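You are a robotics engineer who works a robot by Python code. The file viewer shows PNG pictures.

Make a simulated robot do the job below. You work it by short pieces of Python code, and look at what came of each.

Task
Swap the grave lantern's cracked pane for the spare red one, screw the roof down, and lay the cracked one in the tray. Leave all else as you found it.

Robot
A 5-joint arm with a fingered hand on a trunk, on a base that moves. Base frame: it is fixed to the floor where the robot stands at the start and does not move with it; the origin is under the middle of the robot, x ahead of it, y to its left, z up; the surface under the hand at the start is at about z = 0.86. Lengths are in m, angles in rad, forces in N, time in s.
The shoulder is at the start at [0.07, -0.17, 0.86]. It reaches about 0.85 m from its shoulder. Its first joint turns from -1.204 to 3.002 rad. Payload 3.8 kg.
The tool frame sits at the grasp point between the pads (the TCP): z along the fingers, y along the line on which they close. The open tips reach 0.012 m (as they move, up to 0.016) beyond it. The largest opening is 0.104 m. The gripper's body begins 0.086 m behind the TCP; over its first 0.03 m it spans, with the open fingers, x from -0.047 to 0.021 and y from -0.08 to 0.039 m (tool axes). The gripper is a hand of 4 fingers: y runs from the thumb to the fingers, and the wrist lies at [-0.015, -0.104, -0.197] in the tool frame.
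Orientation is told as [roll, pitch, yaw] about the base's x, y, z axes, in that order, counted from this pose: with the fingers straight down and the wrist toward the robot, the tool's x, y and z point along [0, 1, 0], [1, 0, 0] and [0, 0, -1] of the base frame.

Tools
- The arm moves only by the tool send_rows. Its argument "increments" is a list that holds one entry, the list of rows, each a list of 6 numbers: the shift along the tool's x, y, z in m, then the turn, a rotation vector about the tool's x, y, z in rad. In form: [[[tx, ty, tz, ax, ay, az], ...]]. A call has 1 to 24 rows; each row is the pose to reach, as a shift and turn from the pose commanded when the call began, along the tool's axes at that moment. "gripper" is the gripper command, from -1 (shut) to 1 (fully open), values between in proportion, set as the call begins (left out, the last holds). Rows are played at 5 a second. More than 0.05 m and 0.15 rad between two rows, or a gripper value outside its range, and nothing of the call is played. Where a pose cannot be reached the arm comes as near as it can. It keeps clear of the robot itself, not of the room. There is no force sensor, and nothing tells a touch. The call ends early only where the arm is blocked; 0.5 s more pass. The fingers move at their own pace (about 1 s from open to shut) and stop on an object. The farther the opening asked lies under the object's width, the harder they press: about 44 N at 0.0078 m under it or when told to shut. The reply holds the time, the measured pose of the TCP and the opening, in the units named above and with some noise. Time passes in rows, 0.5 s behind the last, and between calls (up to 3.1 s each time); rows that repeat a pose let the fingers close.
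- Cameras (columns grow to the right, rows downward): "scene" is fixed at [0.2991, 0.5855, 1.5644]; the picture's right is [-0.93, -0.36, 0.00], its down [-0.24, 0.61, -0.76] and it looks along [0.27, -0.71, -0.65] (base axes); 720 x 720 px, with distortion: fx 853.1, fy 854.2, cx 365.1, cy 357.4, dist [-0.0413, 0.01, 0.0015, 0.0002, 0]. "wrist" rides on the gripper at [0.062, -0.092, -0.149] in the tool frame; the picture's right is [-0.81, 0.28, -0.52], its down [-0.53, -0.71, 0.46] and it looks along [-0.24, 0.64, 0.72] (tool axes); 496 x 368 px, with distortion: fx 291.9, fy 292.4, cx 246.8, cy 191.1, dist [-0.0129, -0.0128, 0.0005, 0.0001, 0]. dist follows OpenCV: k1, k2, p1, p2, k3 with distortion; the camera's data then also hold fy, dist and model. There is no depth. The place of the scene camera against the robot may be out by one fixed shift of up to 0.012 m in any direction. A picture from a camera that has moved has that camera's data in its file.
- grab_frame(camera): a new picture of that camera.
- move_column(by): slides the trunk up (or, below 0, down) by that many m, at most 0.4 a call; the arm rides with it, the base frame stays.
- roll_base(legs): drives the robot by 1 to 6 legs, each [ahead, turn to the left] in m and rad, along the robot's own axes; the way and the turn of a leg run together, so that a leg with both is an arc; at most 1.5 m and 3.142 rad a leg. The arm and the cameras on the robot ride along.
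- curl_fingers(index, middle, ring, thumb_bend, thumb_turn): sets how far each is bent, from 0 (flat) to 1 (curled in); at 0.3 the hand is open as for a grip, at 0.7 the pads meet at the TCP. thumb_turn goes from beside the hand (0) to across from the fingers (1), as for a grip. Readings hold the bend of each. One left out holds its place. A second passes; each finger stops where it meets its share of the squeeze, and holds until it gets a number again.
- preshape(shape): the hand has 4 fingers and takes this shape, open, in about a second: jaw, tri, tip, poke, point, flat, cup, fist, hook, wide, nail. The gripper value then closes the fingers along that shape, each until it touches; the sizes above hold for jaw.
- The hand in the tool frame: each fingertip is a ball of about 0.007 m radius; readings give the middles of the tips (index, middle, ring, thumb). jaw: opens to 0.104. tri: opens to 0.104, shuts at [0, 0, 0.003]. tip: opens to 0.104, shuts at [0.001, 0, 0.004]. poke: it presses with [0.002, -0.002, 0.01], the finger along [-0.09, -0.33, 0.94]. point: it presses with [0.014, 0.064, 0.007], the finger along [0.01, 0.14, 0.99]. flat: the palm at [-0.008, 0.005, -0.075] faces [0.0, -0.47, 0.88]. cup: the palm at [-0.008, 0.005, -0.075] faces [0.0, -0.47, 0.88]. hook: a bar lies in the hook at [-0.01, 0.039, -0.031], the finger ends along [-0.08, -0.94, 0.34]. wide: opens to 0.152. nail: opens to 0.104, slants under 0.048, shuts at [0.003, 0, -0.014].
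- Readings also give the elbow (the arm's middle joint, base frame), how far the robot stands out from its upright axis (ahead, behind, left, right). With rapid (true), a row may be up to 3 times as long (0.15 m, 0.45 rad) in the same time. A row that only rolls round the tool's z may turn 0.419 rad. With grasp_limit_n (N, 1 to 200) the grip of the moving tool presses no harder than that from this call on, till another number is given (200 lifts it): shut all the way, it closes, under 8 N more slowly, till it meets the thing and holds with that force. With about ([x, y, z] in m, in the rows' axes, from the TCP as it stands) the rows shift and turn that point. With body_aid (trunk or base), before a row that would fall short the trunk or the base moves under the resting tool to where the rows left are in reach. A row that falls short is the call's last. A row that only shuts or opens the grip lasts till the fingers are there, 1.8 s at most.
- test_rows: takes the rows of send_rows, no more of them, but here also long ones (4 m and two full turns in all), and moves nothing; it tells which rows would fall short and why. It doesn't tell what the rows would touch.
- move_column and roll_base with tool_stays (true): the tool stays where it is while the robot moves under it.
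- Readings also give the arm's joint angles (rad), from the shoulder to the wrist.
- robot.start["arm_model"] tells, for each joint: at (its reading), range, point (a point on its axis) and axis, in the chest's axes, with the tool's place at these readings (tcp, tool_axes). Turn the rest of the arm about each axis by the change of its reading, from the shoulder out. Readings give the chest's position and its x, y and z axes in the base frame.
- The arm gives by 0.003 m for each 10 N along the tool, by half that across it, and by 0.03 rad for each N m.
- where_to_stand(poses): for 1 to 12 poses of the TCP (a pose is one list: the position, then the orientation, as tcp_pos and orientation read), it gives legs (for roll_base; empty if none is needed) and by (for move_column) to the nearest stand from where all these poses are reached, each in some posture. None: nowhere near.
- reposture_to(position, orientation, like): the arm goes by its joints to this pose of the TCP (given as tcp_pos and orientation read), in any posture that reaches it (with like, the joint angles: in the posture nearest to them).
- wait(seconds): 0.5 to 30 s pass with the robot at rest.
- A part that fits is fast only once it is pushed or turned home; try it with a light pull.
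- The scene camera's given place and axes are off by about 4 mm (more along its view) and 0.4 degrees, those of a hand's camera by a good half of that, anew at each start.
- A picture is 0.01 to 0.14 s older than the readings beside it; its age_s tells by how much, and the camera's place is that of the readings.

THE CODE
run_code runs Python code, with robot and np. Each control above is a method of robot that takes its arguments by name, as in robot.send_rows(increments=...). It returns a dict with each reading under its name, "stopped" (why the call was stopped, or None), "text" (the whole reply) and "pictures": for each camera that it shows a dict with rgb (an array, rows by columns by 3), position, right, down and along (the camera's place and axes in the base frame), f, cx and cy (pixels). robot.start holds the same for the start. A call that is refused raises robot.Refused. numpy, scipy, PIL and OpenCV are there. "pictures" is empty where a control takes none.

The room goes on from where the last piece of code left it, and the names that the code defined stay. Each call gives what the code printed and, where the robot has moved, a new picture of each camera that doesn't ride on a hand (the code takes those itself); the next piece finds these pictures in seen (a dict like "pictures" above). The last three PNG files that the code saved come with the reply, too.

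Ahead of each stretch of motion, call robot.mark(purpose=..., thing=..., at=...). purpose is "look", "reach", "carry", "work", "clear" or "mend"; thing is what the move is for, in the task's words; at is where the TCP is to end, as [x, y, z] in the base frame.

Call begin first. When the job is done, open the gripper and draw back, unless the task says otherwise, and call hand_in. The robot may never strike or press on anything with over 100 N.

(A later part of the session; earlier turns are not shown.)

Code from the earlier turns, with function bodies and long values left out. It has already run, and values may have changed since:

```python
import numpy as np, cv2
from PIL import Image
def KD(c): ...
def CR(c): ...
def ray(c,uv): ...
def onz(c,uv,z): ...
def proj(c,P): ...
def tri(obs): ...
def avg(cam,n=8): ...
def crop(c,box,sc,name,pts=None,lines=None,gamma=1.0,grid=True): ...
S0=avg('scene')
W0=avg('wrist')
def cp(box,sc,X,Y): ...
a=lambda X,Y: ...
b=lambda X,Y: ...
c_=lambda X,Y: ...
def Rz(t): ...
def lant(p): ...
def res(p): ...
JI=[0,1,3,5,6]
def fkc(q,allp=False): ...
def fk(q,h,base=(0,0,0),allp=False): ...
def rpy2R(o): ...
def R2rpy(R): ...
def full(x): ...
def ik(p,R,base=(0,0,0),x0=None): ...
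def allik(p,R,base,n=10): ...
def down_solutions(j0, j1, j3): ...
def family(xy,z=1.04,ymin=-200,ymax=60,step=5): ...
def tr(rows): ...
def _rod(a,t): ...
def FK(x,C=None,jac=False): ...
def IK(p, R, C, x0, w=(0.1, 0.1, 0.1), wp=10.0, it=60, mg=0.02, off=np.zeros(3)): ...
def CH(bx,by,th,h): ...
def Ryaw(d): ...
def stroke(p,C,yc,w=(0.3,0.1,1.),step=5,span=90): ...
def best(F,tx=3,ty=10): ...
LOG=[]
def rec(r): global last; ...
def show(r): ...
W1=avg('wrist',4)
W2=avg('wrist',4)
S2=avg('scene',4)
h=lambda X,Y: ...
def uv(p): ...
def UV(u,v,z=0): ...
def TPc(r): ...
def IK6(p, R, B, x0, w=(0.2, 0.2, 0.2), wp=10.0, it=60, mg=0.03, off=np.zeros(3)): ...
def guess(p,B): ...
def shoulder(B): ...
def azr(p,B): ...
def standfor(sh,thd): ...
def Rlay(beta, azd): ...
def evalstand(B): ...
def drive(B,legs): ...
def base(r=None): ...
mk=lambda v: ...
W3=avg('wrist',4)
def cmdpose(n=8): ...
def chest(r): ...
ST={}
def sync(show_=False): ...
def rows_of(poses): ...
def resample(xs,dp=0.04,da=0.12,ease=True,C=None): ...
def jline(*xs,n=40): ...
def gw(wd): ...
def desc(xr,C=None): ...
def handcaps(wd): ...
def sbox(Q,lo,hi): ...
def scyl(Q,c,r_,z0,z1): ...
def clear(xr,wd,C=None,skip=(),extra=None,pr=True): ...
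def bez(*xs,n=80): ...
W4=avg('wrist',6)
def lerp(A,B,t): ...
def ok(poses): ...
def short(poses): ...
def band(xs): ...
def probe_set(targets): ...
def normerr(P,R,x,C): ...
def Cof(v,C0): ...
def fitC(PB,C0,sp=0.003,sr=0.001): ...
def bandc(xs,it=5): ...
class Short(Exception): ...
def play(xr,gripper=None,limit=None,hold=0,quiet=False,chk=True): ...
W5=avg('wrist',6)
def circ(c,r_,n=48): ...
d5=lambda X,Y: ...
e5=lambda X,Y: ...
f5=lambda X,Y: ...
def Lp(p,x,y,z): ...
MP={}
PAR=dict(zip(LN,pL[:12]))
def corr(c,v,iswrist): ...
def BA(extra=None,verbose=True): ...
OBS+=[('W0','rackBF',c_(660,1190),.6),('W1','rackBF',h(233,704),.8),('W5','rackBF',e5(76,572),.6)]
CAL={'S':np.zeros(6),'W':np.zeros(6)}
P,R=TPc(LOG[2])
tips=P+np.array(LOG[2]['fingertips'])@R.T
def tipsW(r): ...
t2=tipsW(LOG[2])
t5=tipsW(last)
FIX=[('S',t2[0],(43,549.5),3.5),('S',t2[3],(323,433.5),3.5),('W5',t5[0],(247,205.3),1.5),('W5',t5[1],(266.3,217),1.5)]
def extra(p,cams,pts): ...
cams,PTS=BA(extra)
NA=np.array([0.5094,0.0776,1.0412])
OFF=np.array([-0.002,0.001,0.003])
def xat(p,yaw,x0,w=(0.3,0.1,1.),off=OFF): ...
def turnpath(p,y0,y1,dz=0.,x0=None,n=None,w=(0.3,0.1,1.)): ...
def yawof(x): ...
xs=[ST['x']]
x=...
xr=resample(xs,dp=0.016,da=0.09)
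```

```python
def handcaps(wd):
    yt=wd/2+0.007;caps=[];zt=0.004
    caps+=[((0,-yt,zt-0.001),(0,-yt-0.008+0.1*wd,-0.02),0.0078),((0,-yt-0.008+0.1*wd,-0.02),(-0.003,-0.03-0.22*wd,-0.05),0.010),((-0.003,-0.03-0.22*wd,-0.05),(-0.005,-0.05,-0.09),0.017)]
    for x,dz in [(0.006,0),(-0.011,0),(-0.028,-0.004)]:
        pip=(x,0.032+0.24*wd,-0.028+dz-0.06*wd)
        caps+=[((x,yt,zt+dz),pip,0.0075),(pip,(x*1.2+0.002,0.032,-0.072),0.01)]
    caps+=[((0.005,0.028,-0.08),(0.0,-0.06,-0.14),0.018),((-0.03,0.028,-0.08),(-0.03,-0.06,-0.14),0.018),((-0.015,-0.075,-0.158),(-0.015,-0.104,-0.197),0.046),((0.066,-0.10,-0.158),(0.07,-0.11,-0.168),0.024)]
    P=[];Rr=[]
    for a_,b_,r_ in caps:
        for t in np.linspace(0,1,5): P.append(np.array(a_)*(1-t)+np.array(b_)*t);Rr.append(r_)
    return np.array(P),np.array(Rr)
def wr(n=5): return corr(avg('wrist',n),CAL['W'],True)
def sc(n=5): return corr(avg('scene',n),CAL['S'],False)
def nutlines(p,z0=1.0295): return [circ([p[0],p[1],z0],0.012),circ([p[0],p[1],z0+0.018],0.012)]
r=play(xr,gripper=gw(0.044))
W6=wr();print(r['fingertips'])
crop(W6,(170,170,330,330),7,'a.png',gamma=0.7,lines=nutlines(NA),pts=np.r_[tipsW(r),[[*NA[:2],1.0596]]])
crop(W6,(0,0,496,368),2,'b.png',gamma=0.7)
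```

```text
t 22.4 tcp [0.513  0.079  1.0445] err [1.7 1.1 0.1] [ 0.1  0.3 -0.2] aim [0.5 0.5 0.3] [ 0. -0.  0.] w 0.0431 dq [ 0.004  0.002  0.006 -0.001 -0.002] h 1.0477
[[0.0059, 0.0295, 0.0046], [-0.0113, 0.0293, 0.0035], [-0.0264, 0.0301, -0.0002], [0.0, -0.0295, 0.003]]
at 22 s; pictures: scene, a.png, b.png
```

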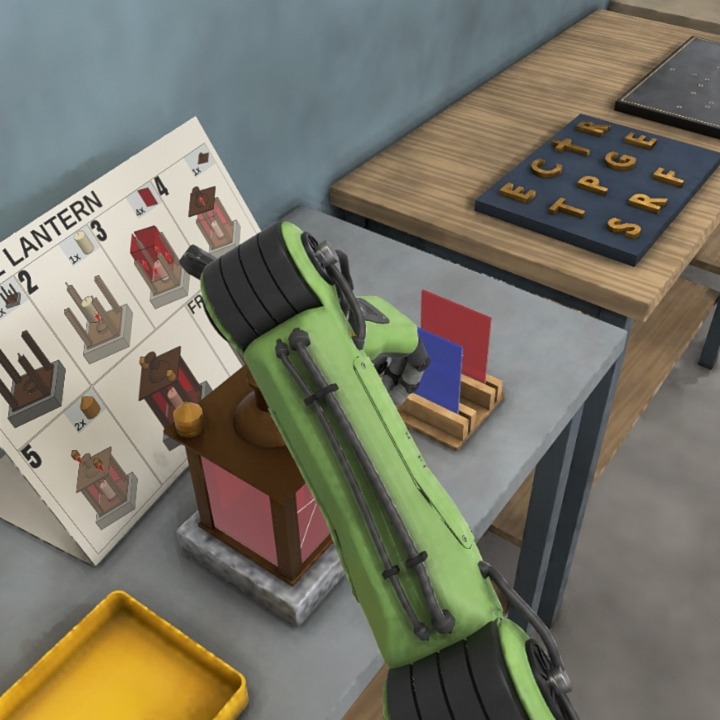

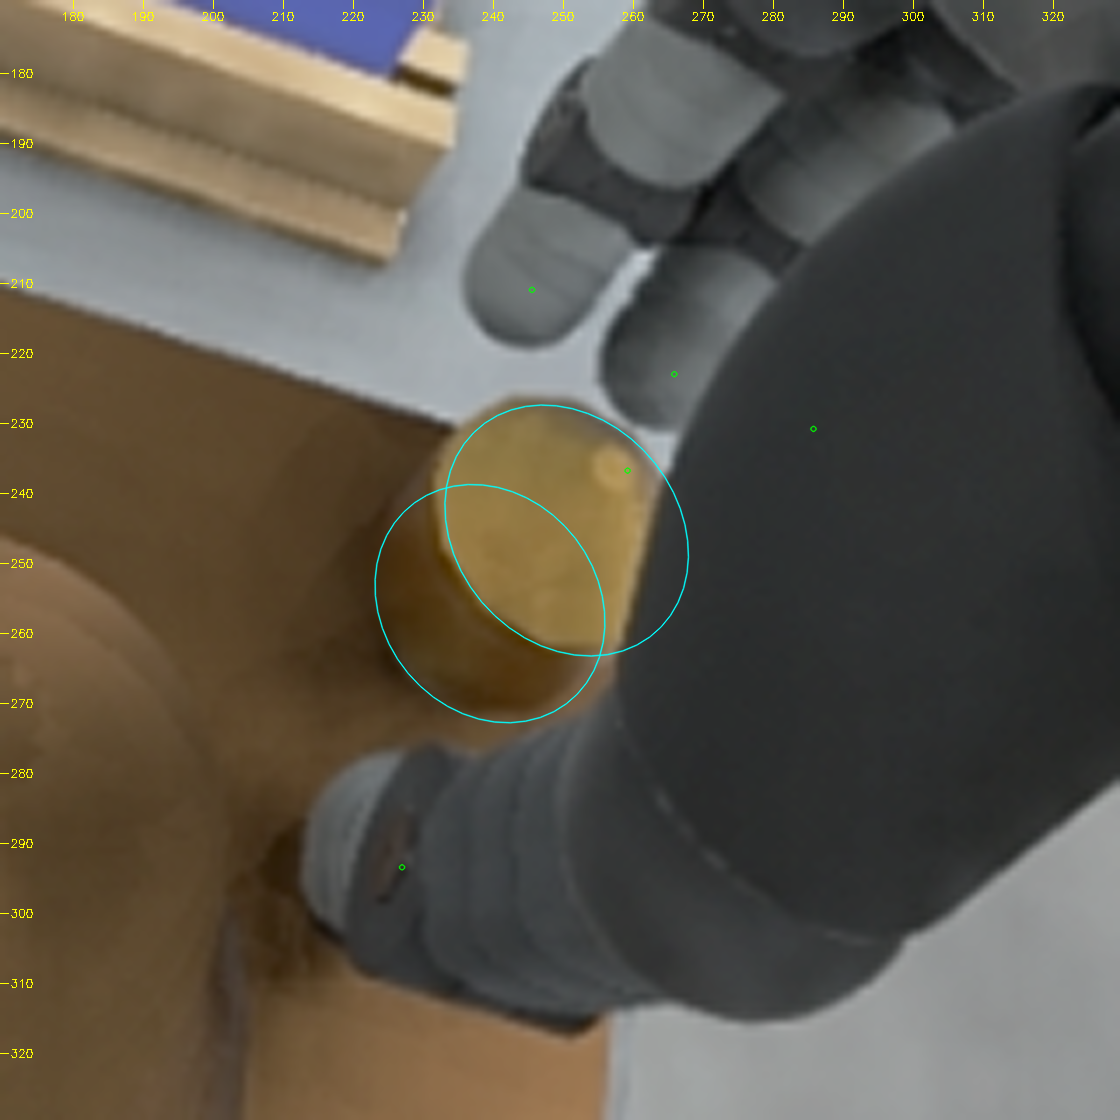

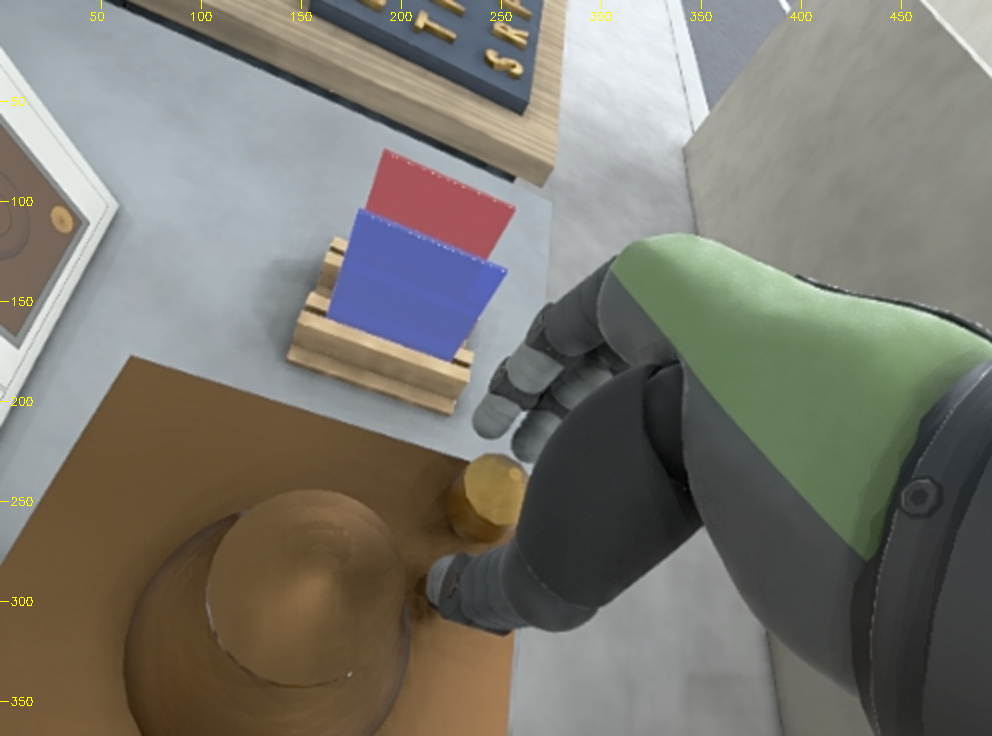

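```python
W6raw=avg('wrist',1)
for r_,c in [(LOG[0],W0),(LOG[1],W1),(LOG[2],W2),(LOG[3],W3),(LOG[4],W4),(LOG[5],W5),(LOG[6],W6raw)]:
    P,R=TPc(r_);Pf,Rf=FK(np.array(r_['joint angles'])[JI],chest(r_));print(R.T@(c['position']-P),Rf.T@(c['position']-Pf),(r_['cmd'][1].T@(c['position']-r_['cmd'][0])) if 'cmd' in r_ else '')
print(onz(W6,(256.7,236.2),1.0596))
robot.mark(purpose='work',thing='roof nut',at=[0.511,0.078,1.044])
r=play([ST['x']],gripper=-1,limit=20);print(r['text'])
W7=wr()
crop(W7,(170,170,330,330),7,'a.png',gamma=0.7,lines=nutlines(NA),pts=np.r_[tipsW(r),[[*NA[:2],1.0596]]])
```

```text
[ 0.061  -0.0943 -0.149 ] [ 0.0618 -0.0924 -0.1479] 
[ 0.0604 -0.0938 -0.1488] [ 0.0609 -0.094  -0.1476] 
[ 0.0607 -0.091  -0.1488] [ 0.0609 -0.0916 -0.1483] 
[ 0.0619 -0.0918 -0.1497] [ 0.0616 -0.0917 -0.1484] 
[ 0.0613 -0.0941 -0.148 ] [ 0.0617 -0.0941 -0.1474] [ 0.1396 -0.3442 -0.1951]
[ 0.0611 -0.0929 -0.1497] [ 0.0615 -0.0923 -0.1499] [ 0.061  -0.0928 -0.1497]
[ 0.0615 -0.0913 -0.1486] [ 0.0617 -0.0913 -0.1495] [ 0.0614 -0.0931 -0.1489]
[0.511  0.0774 1.0596]
t 24.5 tcp [0.5127 0.0781 1.0434] err [ 1.4  0.2 -1. ] [ 0.   0.1 -0.2] aim [-0.4  0.2  0.3] [ 0.  0. -0.] w 0.0145 dq [ 0.003  0.002  0.003  0.001 -0.003] h 1.0477
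time_s: 24.5
tcp_pos: [0.5127, 0.0781, 1.0434]
orientation: [0.138, -0.009, -2.003]
gripper_width: 0.0145
shape: jaw
bend: [0.64, 0.63, 0.68, 0.64, 1.0]
fingertips: [[0.0062, 0.0146, 0.0036], [-0.0108, 0.0155, 0.0046], [-0.0262, 0.0091, 0.0005], [0.0001, -0.0144, 0.0033]]
joint angles: [1.051, 1.642, 0.0, 0.714, 0.0, -1.885, 1.154]
elbow: [0.3267, 0.3394, 1.0847]
joints allow a turn about the tool's z of: [0.0, 0.0]
trunk travel left (down, up): [-0.503, 0.437]
robot x, y, heading: [-0.0311, 0.7082, 0.639]
stands out: [0.272, 0.272, 0.309, 0.861]
chest position: [-0.0277, 0.7093, 1.0477]
chest axes: [[0.8023, 0.597, -0.0002], [-0.597, 0.8023, 0.0008], [0.0007, -0.0005, 1.0]]
at 25 s; pictures: scene, a.png
```

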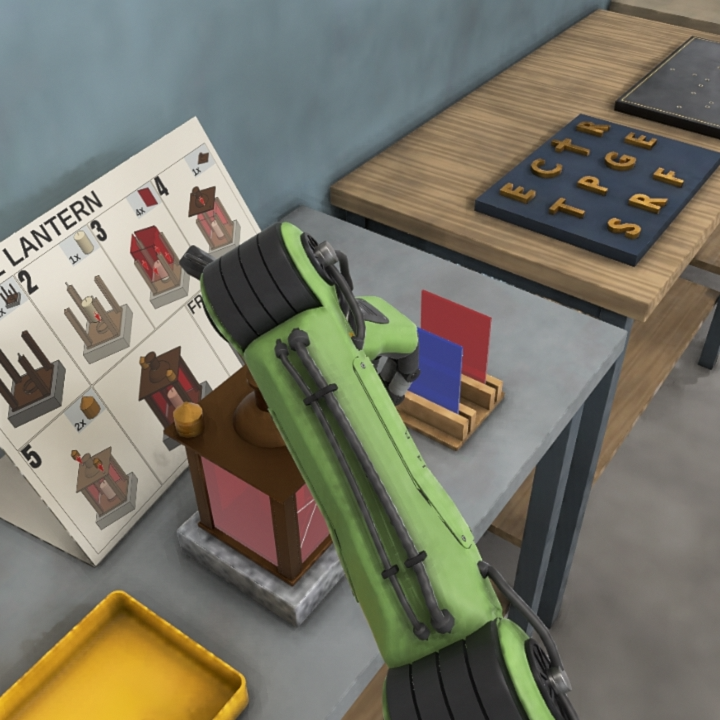

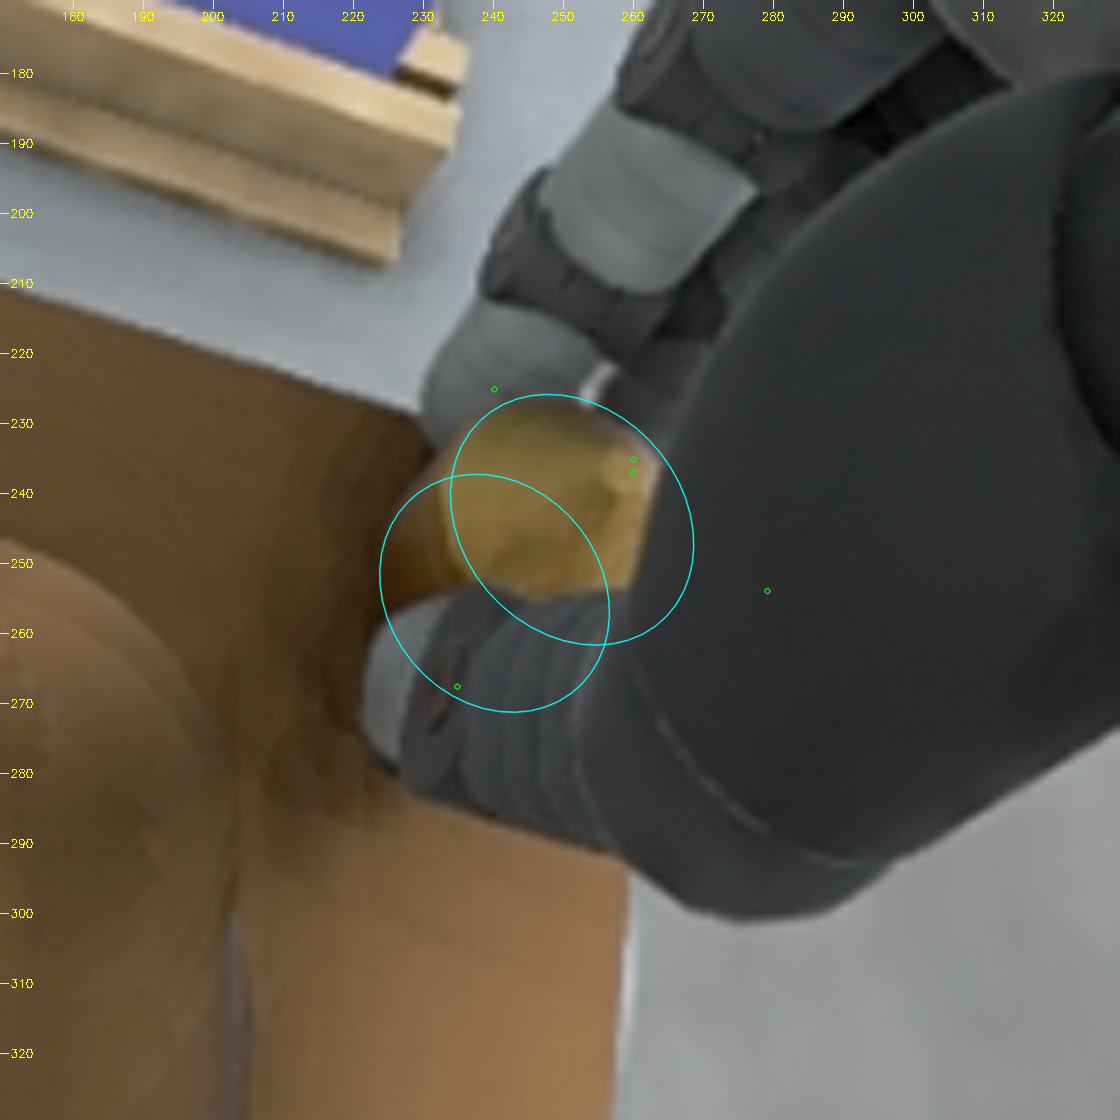

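```python
ST['C']=(np.r_[ST['C'][0][:2],1.0492],ST['C'][1])
OFF=np.array([-0.0024,0.0011,0.003])
def xat(p,yaw,x0,w=(0.3,0.1,1.),off=None):
    x,e,o=IK(np.array(p),Ryaw(yaw),ST['C'],x0,w=w,wp=30,off=OFF if off is None else off);assert e<4e-4,(e,p,yaw);return x
xs=turnpath(NA,-115,-10,dz=0.0007)
xr=resample(xs,dp=0.02,da=0.095);print(len(xr));clear(xr,0.018,skip=('nutA',))
print(tr(rows_of([FK(x,ST['C']) for x in xr])))
r=play(xr);print(r['fingertips'])
W8=wr();S8=sc()
crop(W8,(170,170,330,330),7,'a.png',gamma=0.7,lines=nutlines(NA),pts=np.r_[tipsW(r),[[*NA[:2],1.0596]]])
crop(S8,(300,340,420,460),8,'b.png',gamma=0.7,lines=nutlines(NA))
```

```text
22
clear {'roof': (0.0023, 9, 3), 'body': (0.0053, 9, 3), 'knob': (0.0085, 21, 4)}
every row is in reach
fingertips at the last pose, as now bent (base frame): [[0.524, 0.083, 1.04], [0.523, 0.066, 1.042], [0.513, 0.053, 1.049], [0.494, 0.082, 1.041]]
t 29.3 tcp [0.5092 0.0817 1.0436] err [ 0.4  1.1 -0.8] [ 0.1  0.4 -0. ] aim [ 0.4 -0.7  0.3] [ 0. -0. -0.] w 0.0139 dq [ 0.004  0.004 -0.003 -0.003 -0.001] h 1.0504
[[0.0071, 0.0133, 0.0047], [-0.0108, 0.0155, 0.0046], [-0.0262, 0.0091, 0.0005], [0.0001, -0.0144, 0.0033]]
at 29 s; pictures: scene, a.png, b.png
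```

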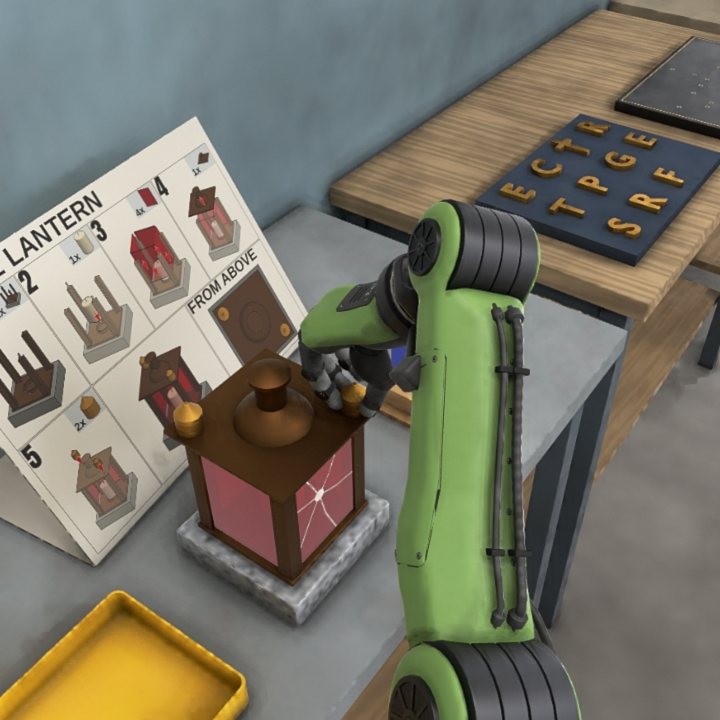

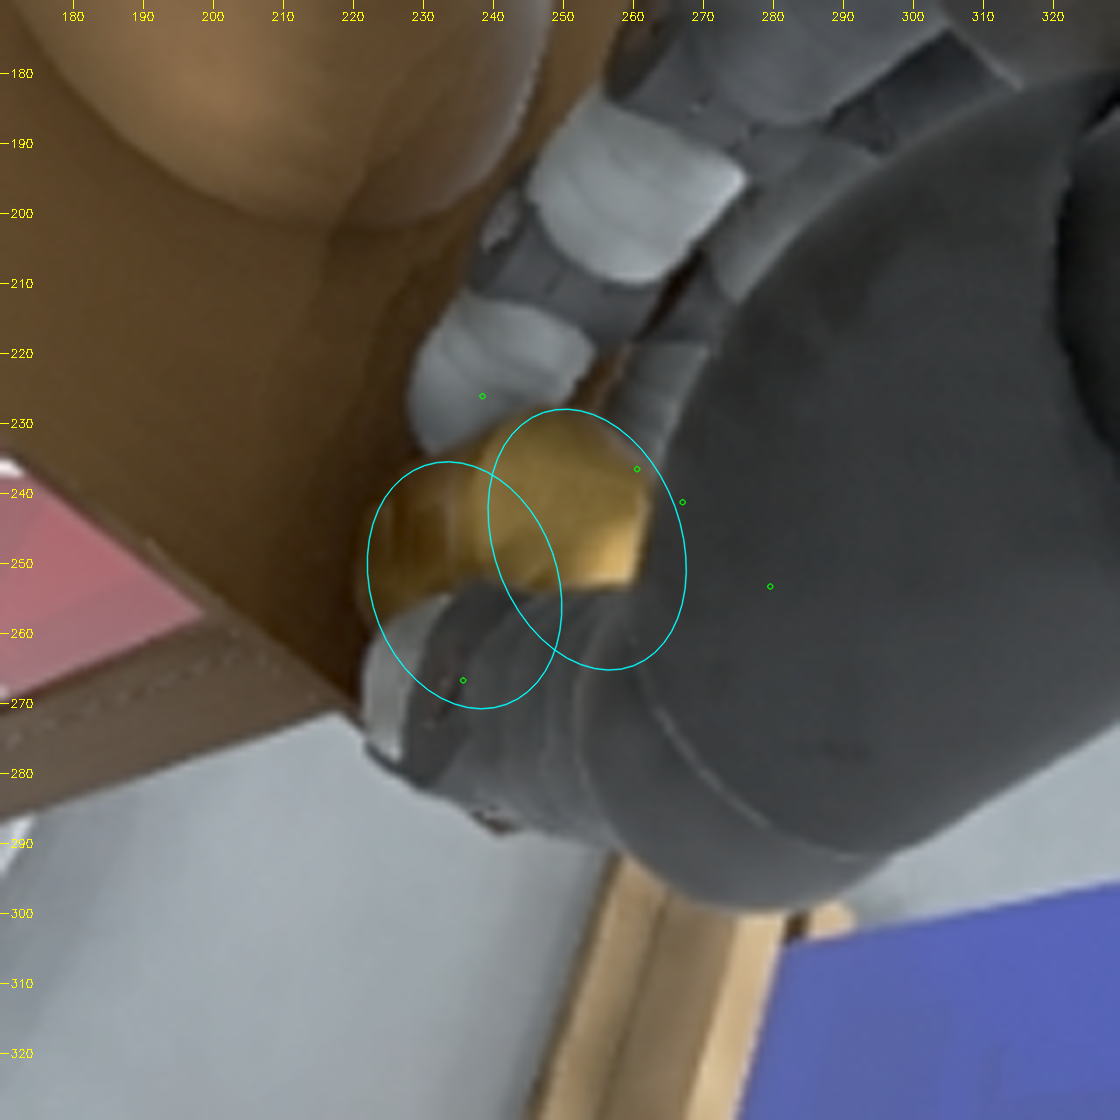

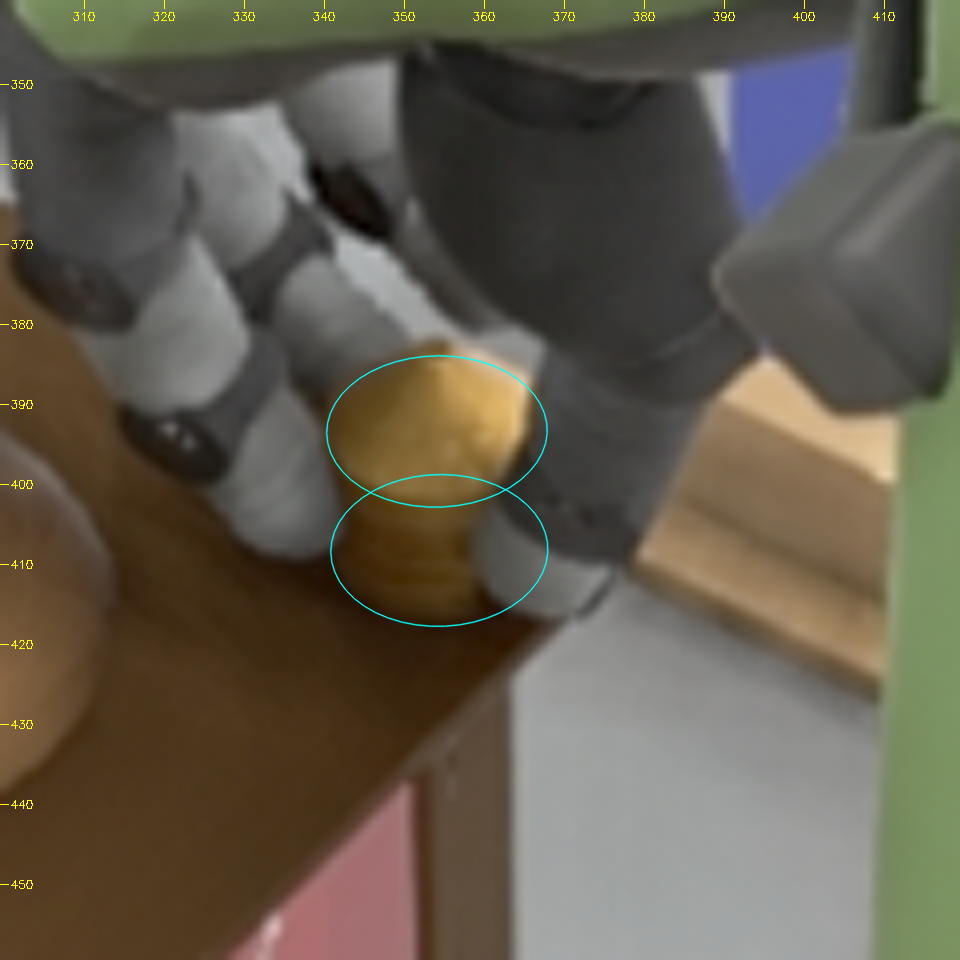

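```python
def gray(c): return cv2.cvtColor(c['rgb'],cv2.COLOR_RGB2GRAY).astype(np.float32)
def shift(A,B,box,ch=None):
    x0,y0,x1,y1=box;f=gray if ch is None else ch
    a_,b_=f(A),f(B);Wm=np.array([[1,0,x0],[0,1,y0]],np.float32)
    try:
        cc,Wm=cv2.findTransformECC(a_[y0:y1,x0:x1].copy(),b_,Wm,cv2.MOTION_TRANSLATION,(3,100,1e-6),None,3)
        return (Wm[:,2]-[x0,y0]).round(2),round(cc,3)
    except Exception as e: return None
def lantshift(B,A=None):
    A=A or S0
    return dict(left=shift(A,B,(172,505,225,560)),front=shift(A,B,(265,560,330,630)),crack=shift(A,B,(300,475,340,520)),nutB=shift(A,B,(160,398,215,445)))
print(lantshift(S8))
def side(ims,box,sc_,name,gamma=0.7):
    o=[]
    for c in ims:
        crop(c,box,sc_,'t.png',gamma=gamma);o.append(np.array(Image.open('t.png')))
    import os;os.remove('t.png');Image.fromarray(np.hstack(o)).save(name)
side([S0,S8],(335,375,375,425),16,'a.png')
```

```text
{'left': (array([ 0.05, -0.17]), 0.988), 'front': (array([0.55, 0.13]), 0.984), 'crack': (array([ 0.01, -0.03]), 0.996), 'nutB': (array([ 0.12, -0.11]), 0.983)}
at 29 s; pictures: a.png
```

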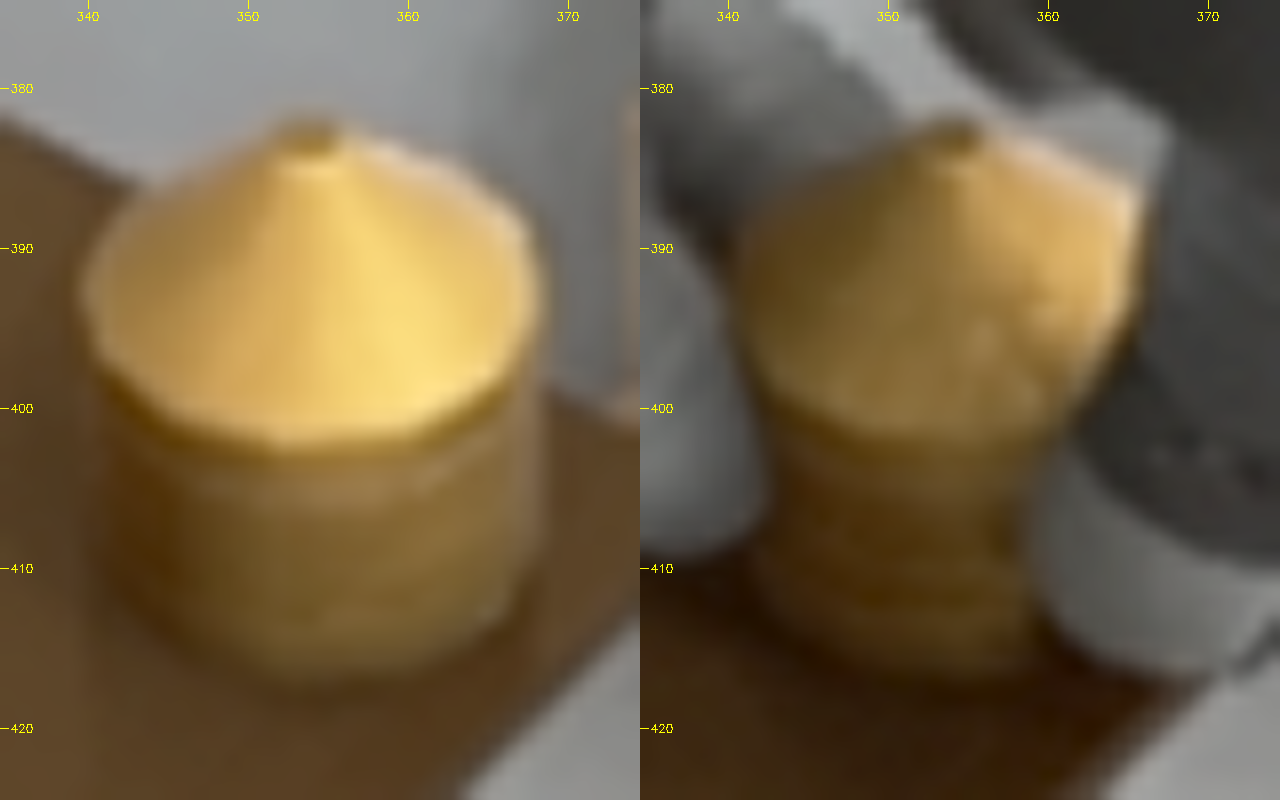

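```python
def back(p,y0,y1,wd=0.040,da=0.135,dz=0.,**kw):
    xr=resample(turnpath(p,y0,y1,dz=dz),dp=0.02,da=da)
    return play([ST['x']]+list(xr),gripper=gw(wd),**kw)
def turn(p,y0,y1,dz=0.,limit=20,da=0.11,**kw):
    xr=resample(turnpath(p,y0,y1,dz=dz),dp=0.02,da=da)
    return play([ST['x']]+list(xr),gripper=-1,limit=limit,**kw)
r=back(NA+[0,0,0.0007],-10,-115,dz=-0.0005,wd=0.042)
W9=wr()
print(shift(W6,W9,(232,226,262,262)),shift(W6,W9,(50,165,95,200)),shift(W6,W9,(100,240,200,345)))
side([W6,W9],(220,215,275,280),11,'a.png')
```

```text
t 34.7 tcp [0.5134 0.0767 1.0451] err [ 1.8 -1.1  0.4] [ 0.3 -0.1 -0. ] aim [ 0.2 -0.1 -0.5] [-0.  0.  0.] w 0.0401 dq [ 0.004  0.001 -0.008  0.004 -0.002] h 1.0509
(array([-0.6 ,  1.33]), 0.956) (array([-0.91,  1.75]), 1.0) (array([-0.98,  3.14]), 0.973)
at 35 s; pictures: scene, a.png
```

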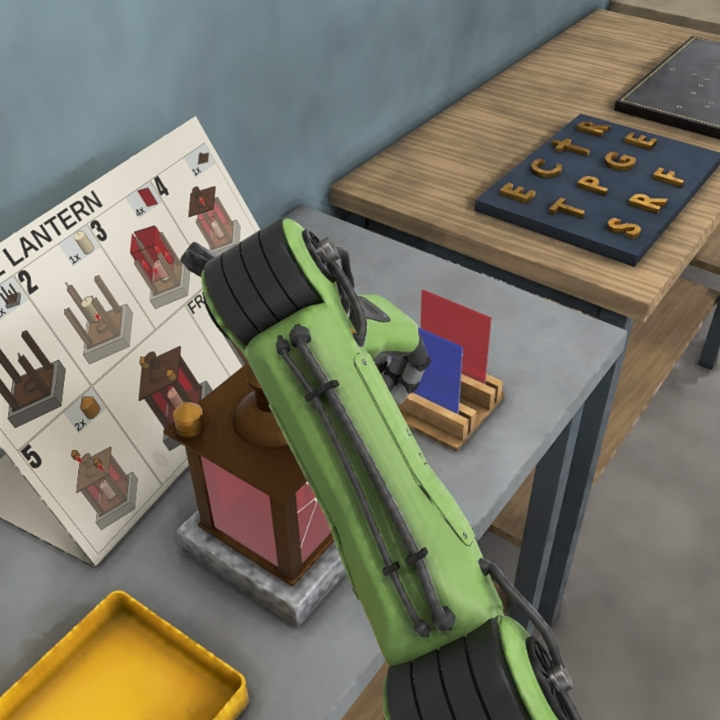

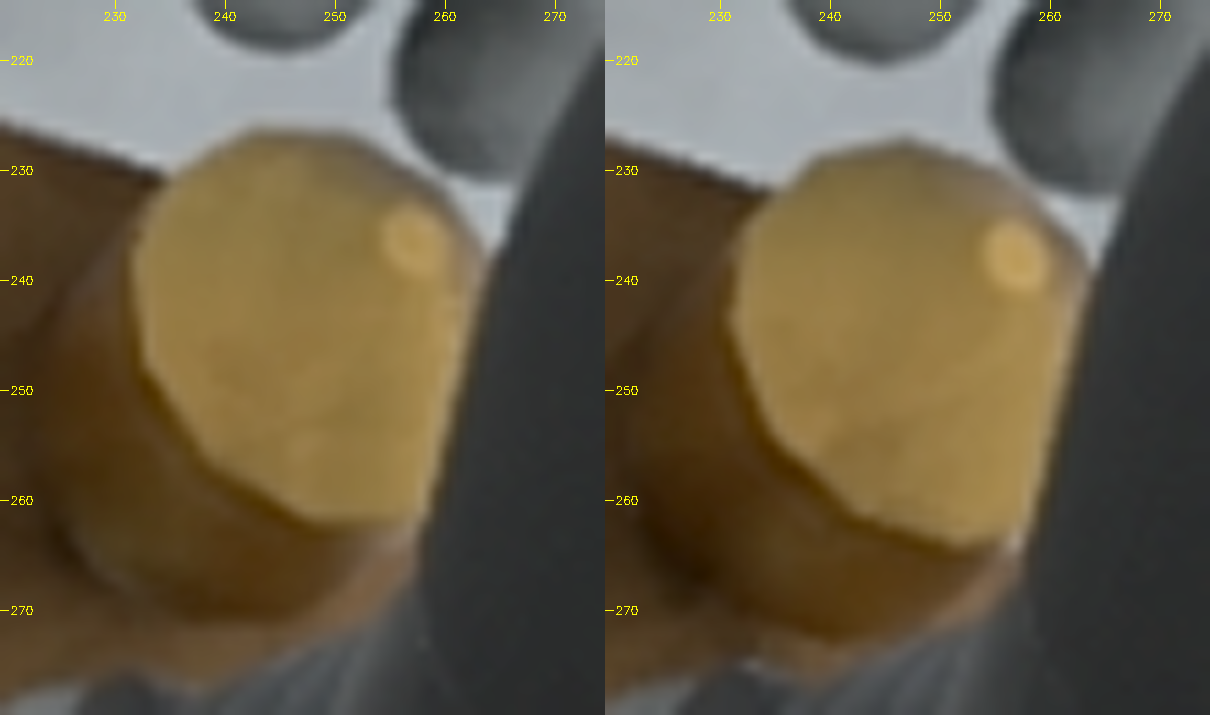

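```python
r=turn(NA+[0,0,0.0002],-115,-10,dz=0.001);print(r['fingertips'])
S9=sc(8);print(lantshift(S9),shift(S8,S9,(345,380,362,404)))
side([S0,S8,S9],(335,375,375,425),12,'a.png')
```

```text
t 40.1 tcp [0.5101 0.0808 1.0441] err [ 1.3  0.2 -0.8] [0.3 0.5 0. ] aim [-0.2  0.7 -0. ] [ 0.  0. -0.] w 0.0143 dq [ 0.001  0.004 -0.007  0.     0.003] h 1.0533
[[0.0063, 0.0138, 0.0036], [-0.0116, 0.0155, 0.0046], [-0.0273, 0.0089, 0.0011], [0.0025, -0.0145, 0.002]]
{'left': (array([ 0.07, -0.21]), 0.987), 'front': (array([0.54, 0.12]), 0.985), 'crack': (array([ 0.01, -0.04]), 0.997), 'nutB': (array([ 0.11, -0.13]), 0.98)} (array([-0.29, -0.27]), 0.982)
at 40 s; pictures: scene, a.png
```

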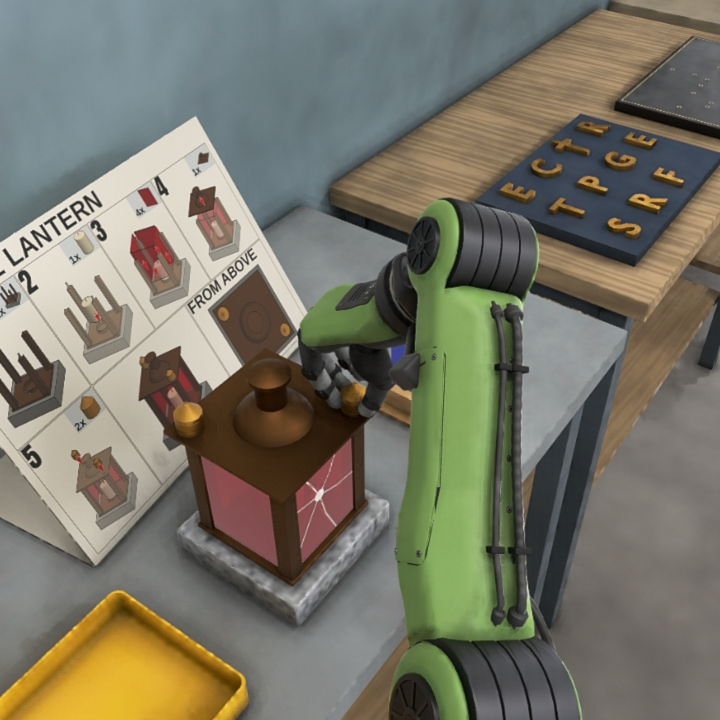

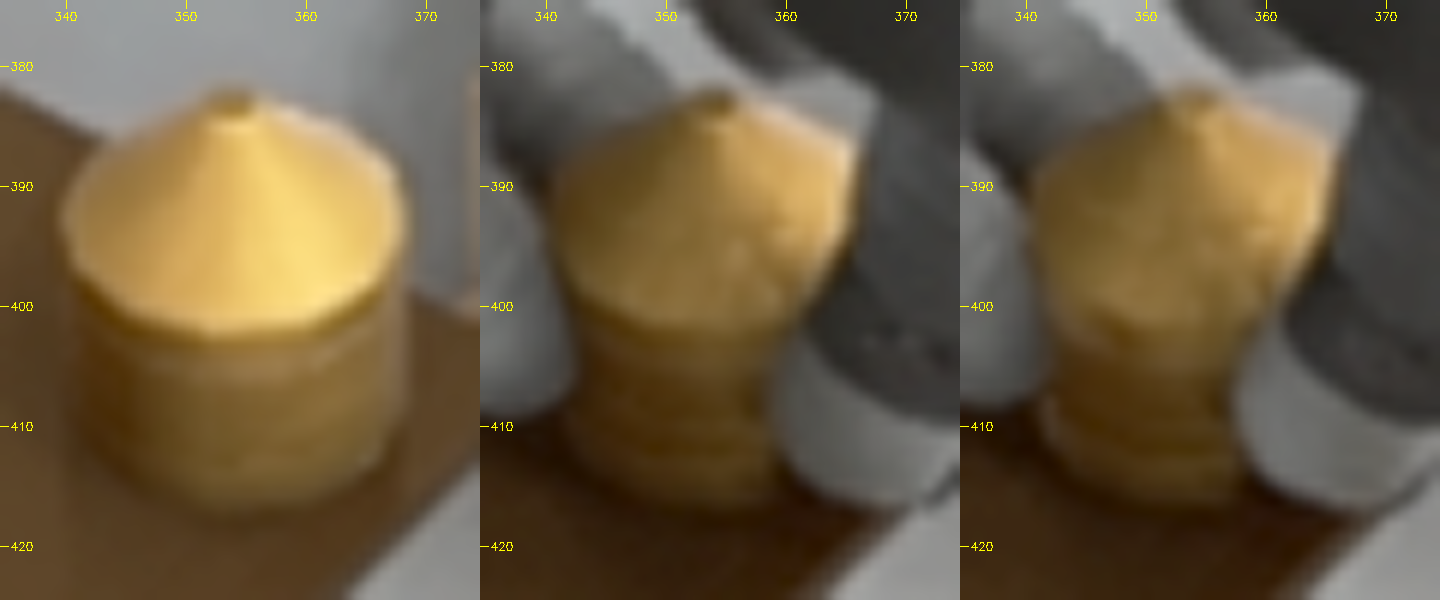

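```python
zA=0.0006;Sprev=S9;HIS=[S9]
def cycleA(pull=0.0028):
    global zA,Sprev
    p0=NA+[0,0,zA-0.0005]
    Pn=FK(ST['x'],ST['C']);pc=Pn[0]+Pn[1]@OFF
    back(np.r_[NA[:2],pc[2]],-10,-116,dz=p0[2]-pc[2],wd=0.040)
    r=turn(p0,-116,-10,dz=pull);print(r['fingertips'])
    S_=sc(6);s=shift(Sprev,S_,(345,380,362,404));print('nut',s,'total',shift(S8,S_,(345,380,362,404)),lantshift(S_)['crack']);Sprev=S_;HIS.append(S_);zA+=0.0003
    return s
ST['C']=(np.r_[ST['C'][0][:2],1.0505],ST['C'][1]);sync()
for k in range(2):
    s=cycleA()
    if s is None or np.abs(s[0]).max()>0.9: break
side(HIS[-3:],(335,370,375,425),12,'a.png')
```

```text
t 43.9 tcp [0.5112 0.0763 1.0437] err [-0.4 -1.5 -0.9] [-0.1 -0.1  0. ] aim [-0.5 -0.5 -0. ] [ 0.  0. -0.] w 0.0409 dq [-0.002  0.002 -0.007  0.007 -0.002] h 1.0514
t 49.3 tcp [0.5094 0.0813 1.0453] err [ 0.6  0.7 -1.3] [0.  0.1 0.2] aim [0.2 0.  0.2] [0. 0. 0.] w 0.0133 dq [-0.001  0.     0.004 -0.     0.004] h 1.0498
[[0.0059, 0.0136, 0.0046], [-0.0114, 0.015, 0.004], [-0.026, 0.0077, 0.0], [0.0009, -0.0161, 0.003]]
nut (array([ 0.21, -0.57]), 0.984) total (array([ 0.06, -1.01]), 0.978) (array([ 0.04, -0.03]), 0.997)
t 53.8 tcp [0.5122 0.0792 1.0459] err [0.6 1.4 1. ] [ 0.  -0.2 -0. ] aim [ 0.  -0.1 -0.1] [0. 0. 0.] w 0.0392 dq [-0.     0.001 -0.006  0.001 -0.   ] h 1.0511
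t 59.5 tcp [0.5078 0.0815 1.0439] err [-1.   0.9 -3. ] [-0.4  0.2 -0.1] aim [0.4 0.2 0. ] [ 0. -0. -0.] w 0.0123 dq [ 0.01   0.002  0.005 -0.004 -0.005] h 1.049
[[0.0066, 0.0108, 0.0037], [-0.0116, 0.0149, 0.0047], [-0.0276, 0.007, 0.0001], [0.0013, -0.0157, 0.0026]]
nut (array([0.35, 0.  ]), 0.983) total (array([ 0.74, -1.17]), 0.956) (array([ 0.01, -0.06]), 0.997)
at 60 s; pictures: scene, a.png
```

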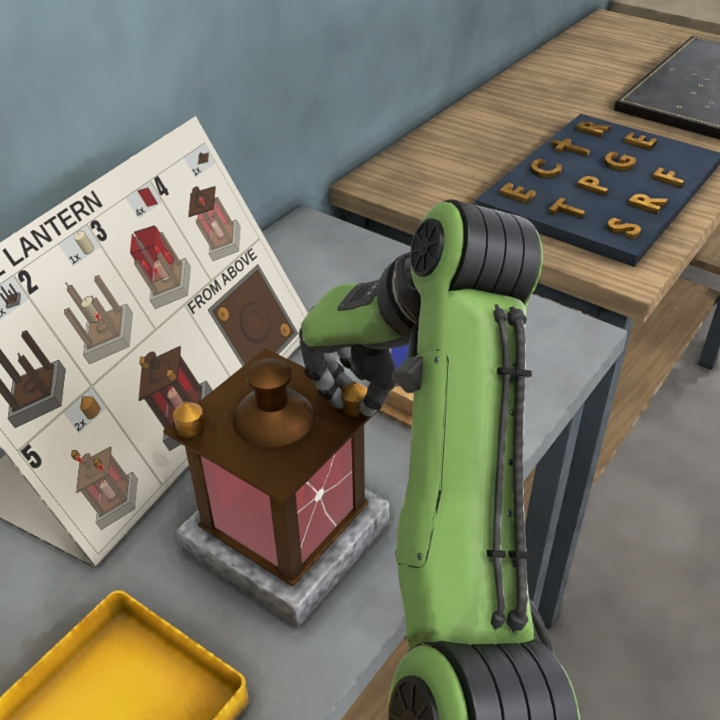

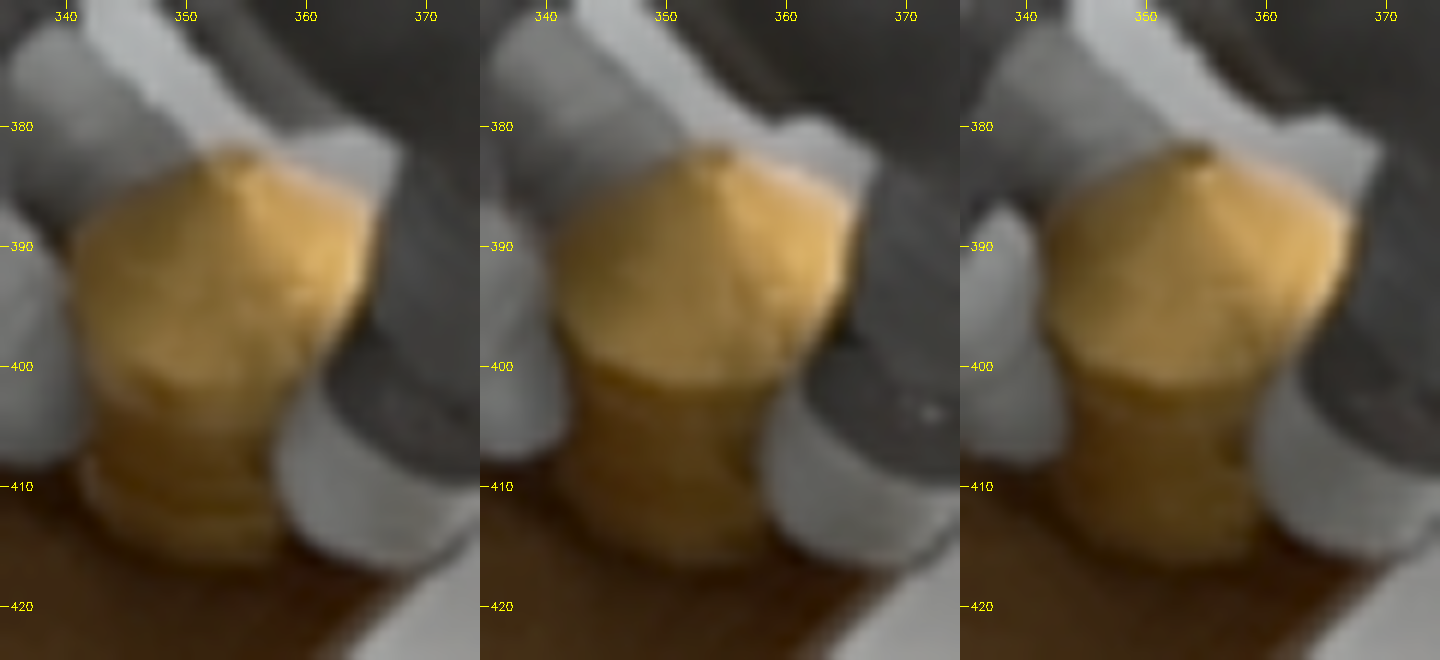

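```python
for k in range(3):
    s=cycleA()
    if s is None or np.abs(s[0]).max()>0.9: break
side(HIS[-3:],(335,370,375,425),12,'a.png')
```

```text
t 63.3 tcp [0.5101 0.0782 1.0443] err [-1.5  0.4 -0.9] [-0.2 -0.   0.1] aim [0.  0.5 0.3] [-0.  0.  0.] w 0.0402 dq [-0.002  0.004  0.004 -0.006 -0.001] h 1.0492
t 67.8 tcp [0.5077 0.0796 1.0461] err [-1.1 -1.  -1.1] [ 0.  0. -0.] aim [-0.3 -0.3 -0.4] [ 0.  0. -0.] w 0.0137 dq [ 0.003  0.005 -0.003  0.001 -0.005] h 1.0516
[[0.0073, 0.0144, 0.0035], [-0.0122, 0.014, 0.0048], [-0.0272, 0.01, 0.0006], [0.0011, -0.015, 0.0022]]
nut (array([-0.19, -0.5 ]), 0.977) total (array([ 0.4 , -2.24]), 0.932) (array([ 0.03, -0.05]), 0.998)
t 72.7 tcp [0.5117 0.0773 1.046 ] err [ 0.1 -0.5  0.5] [-0.  -0.2  0. ] aim [-0.1  0.4 -0.1] [ 0. -0. -0.] w 0.0399 dq [ 0.     0.003 -0.001  0.001 -0.004] h 1.0511
t 78.2 tcp [0.5085 0.081  1.0463] err [-0.3  0.4 -1.2] [-0.1  0.1 -0.1] aim [-0.  -0.3  0.4] [-0.  0. -0.] w 0.015 dq [ 0.002  0.003 -0.003  0.001 -0.001] h 1.0511
[[0.008, 0.0149, 0.0035], [-0.0112, 0.0147, 0.0041], [-0.028, 0.0096, 0.0001], [0.0007, -0.0153, 0.0022]]
nut (array([-0.19, -0.08]), 0.979) total (array([ 0.17, -2.17]), 0.946) (array([ 0.03, -0.08]), 0.998)
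t 82.8 tcp [0.5123 0.0785 1.0459] err [0.7 0.7 0.1] [ 0.1 -0.1 -0. ] aim [ 0.1  0.3 -0.3] [ 0.  0. -0.] w 0.0397 dq [ 0.     0.001  0.     0.001 -0.003] h 1.0512
t 88.3 tcp [0.5088 0.0818 1.046 ] err [ 0.   1.2 -1.8] [0.  0.1 0.2] aim [-0.3 -0.2 -0.1] [0. 0. 0.] w 0.0157 dq [ 0.003  0.003  0.005 -0.004  0.   ] h 1.0485
[[0.0069, 0.0157, 0.0031], [-0.0111, 0.0155, 0.0047], [-0.0284, 0.011, -0.0004], [0.0016, -0.0156, 0.0019]]
nut (array([-0.08, -0.16]), 0.992) total (array([-0.29, -2.47]), 0.938) (array([ 0.02, -0.07]), 0.997)
at 88 s; pictures: scene, a.png
```

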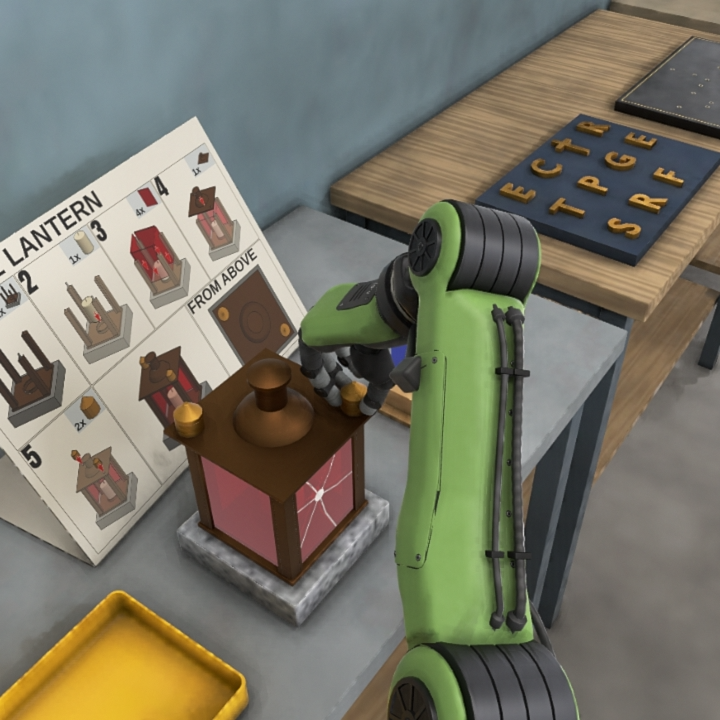

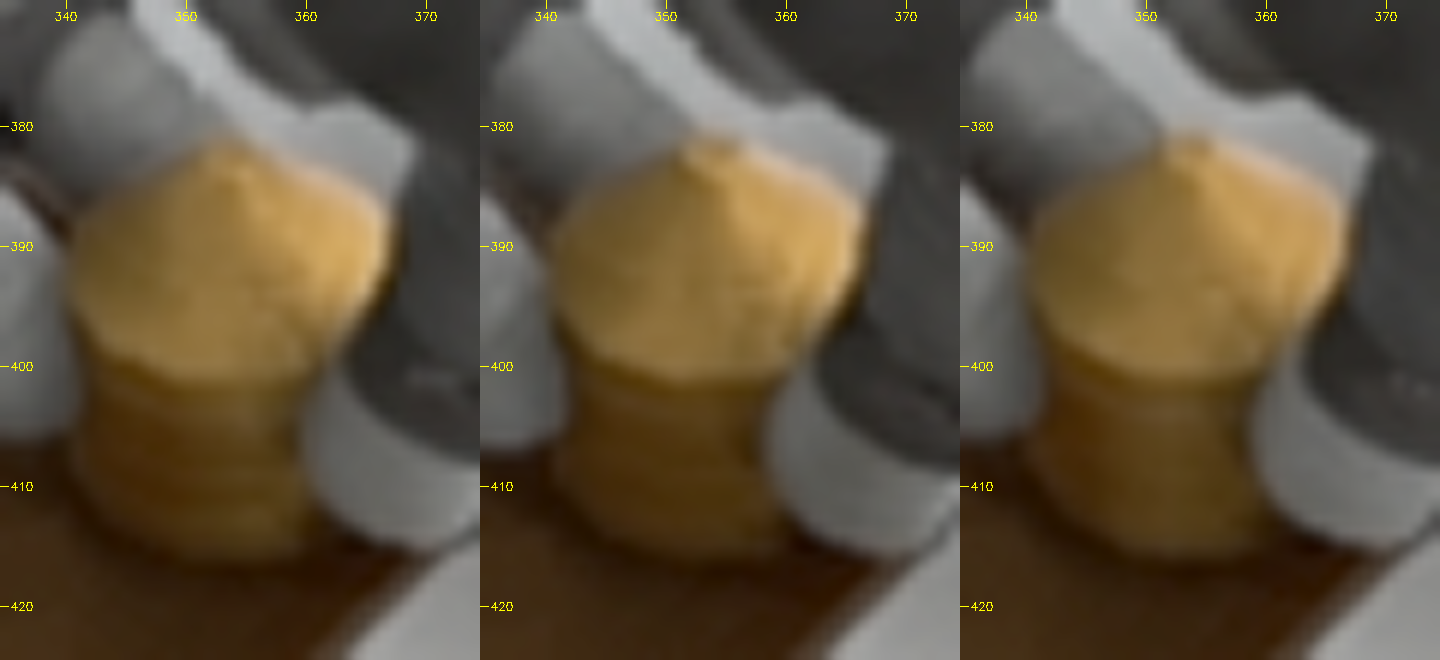

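```python
def cycleA(pull=0.0028,ya=-118,yb=-8):
    global zA,Sprev
    p0=NA+[0,0,zA-0.0008]
    Pn=FK(ST['x'],ST['C']);pc=Pn[0]+Pn[1]@OFF
    back(np.r_[NA[:2],pc[2]],yawof(ST['x']),ya,dz=p0[2]-pc[2],wd=0.038,da=0.14,quiet=True)
    r=turn(p0,ya,yb,dz=pull,da=0.13);print(r['fingertips'])
    S_=sc(6);s=shift(Sprev,S_,(345,376,362,402));print('nut',s,'total',shift(S8,S_,(345,380,362,404)),lantshift(S_)['crack']);Sprev=S_;HIS.append(S_);zA+=0.0003
    return s
for k in range(3):
    s=cycleA()
    if s is None or np.abs(s[0]).max()>0.9: break
side(HIS[-3:],(335,370,375,425),12,'a.png')
```

```text
t 98.0 tcp [0.508  0.0822 1.0459] err [-0.7  1.5 -1.9] [-0.1  0.2  0.2] aim [-0.4 -0.4  0. ] [ 0.  0. -0.] w 0.0151 dq [ 0.005  0.003  0.003 -0.002  0.001] h 1.0485
[[0.0069, 0.0147, 0.0041], [-0.0113, 0.0162, 0.0041], [-0.0277, 0.0099, -0.0007], [0.0005, -0.0147, 0.002]]
nut (array([-0.39, -0.24]), 0.98) total (array([ 0.04, -2.35]), 0.93) (array([ 0.04, -0.1 ]), 0.997)
t 107.7 tcp [0.5082 0.0807 1.0454] err [-0.5  0.  -2.7] [0.4 0.3 0. ] aim [-0.   0.1  0.2] [ 0. -0.  0.] w 0.0162 dq [-0.001  0.005 -0.003 -0.002 -0.   ] h 1.0505
[[0.0065, 0.0138, 0.0041], [-0.011, 0.0159, 0.0036], [-0.0282, 0.0112, 0.0003], [0.0022, -0.0145, 0.0017]]
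nut (array([-0.28, -0.23]), 0.988) total (array([-0.2 , -2.51]), 0.929) (array([ 0.01, -0.11]), 0.997)
t 117.3 tcp [0.5083 0.0788 1.0459] err [-0.4 -1.9 -2.5] [-0.   0.1 -0.2] aim [-0.5  0.  -0. ] [-0. -0. -0.] w 0.0113 dq [ 0.003  0.003 -0.004  0.002 -0.004] h 1.0504
[[0.0064, 0.0105, 0.0042], [-0.0105, 0.0153, 0.0043], [-0.0282, 0.0082, -0.0004], [0.0011, -0.0143, 0.003]]
nut (array([0.3, 0.2]), 0.965) total (array([ 0.31, -2.56]), 0.941) (array([ 0.03, -0.13]), 0.997)
at 117 s; pictures: scene, a.png
```

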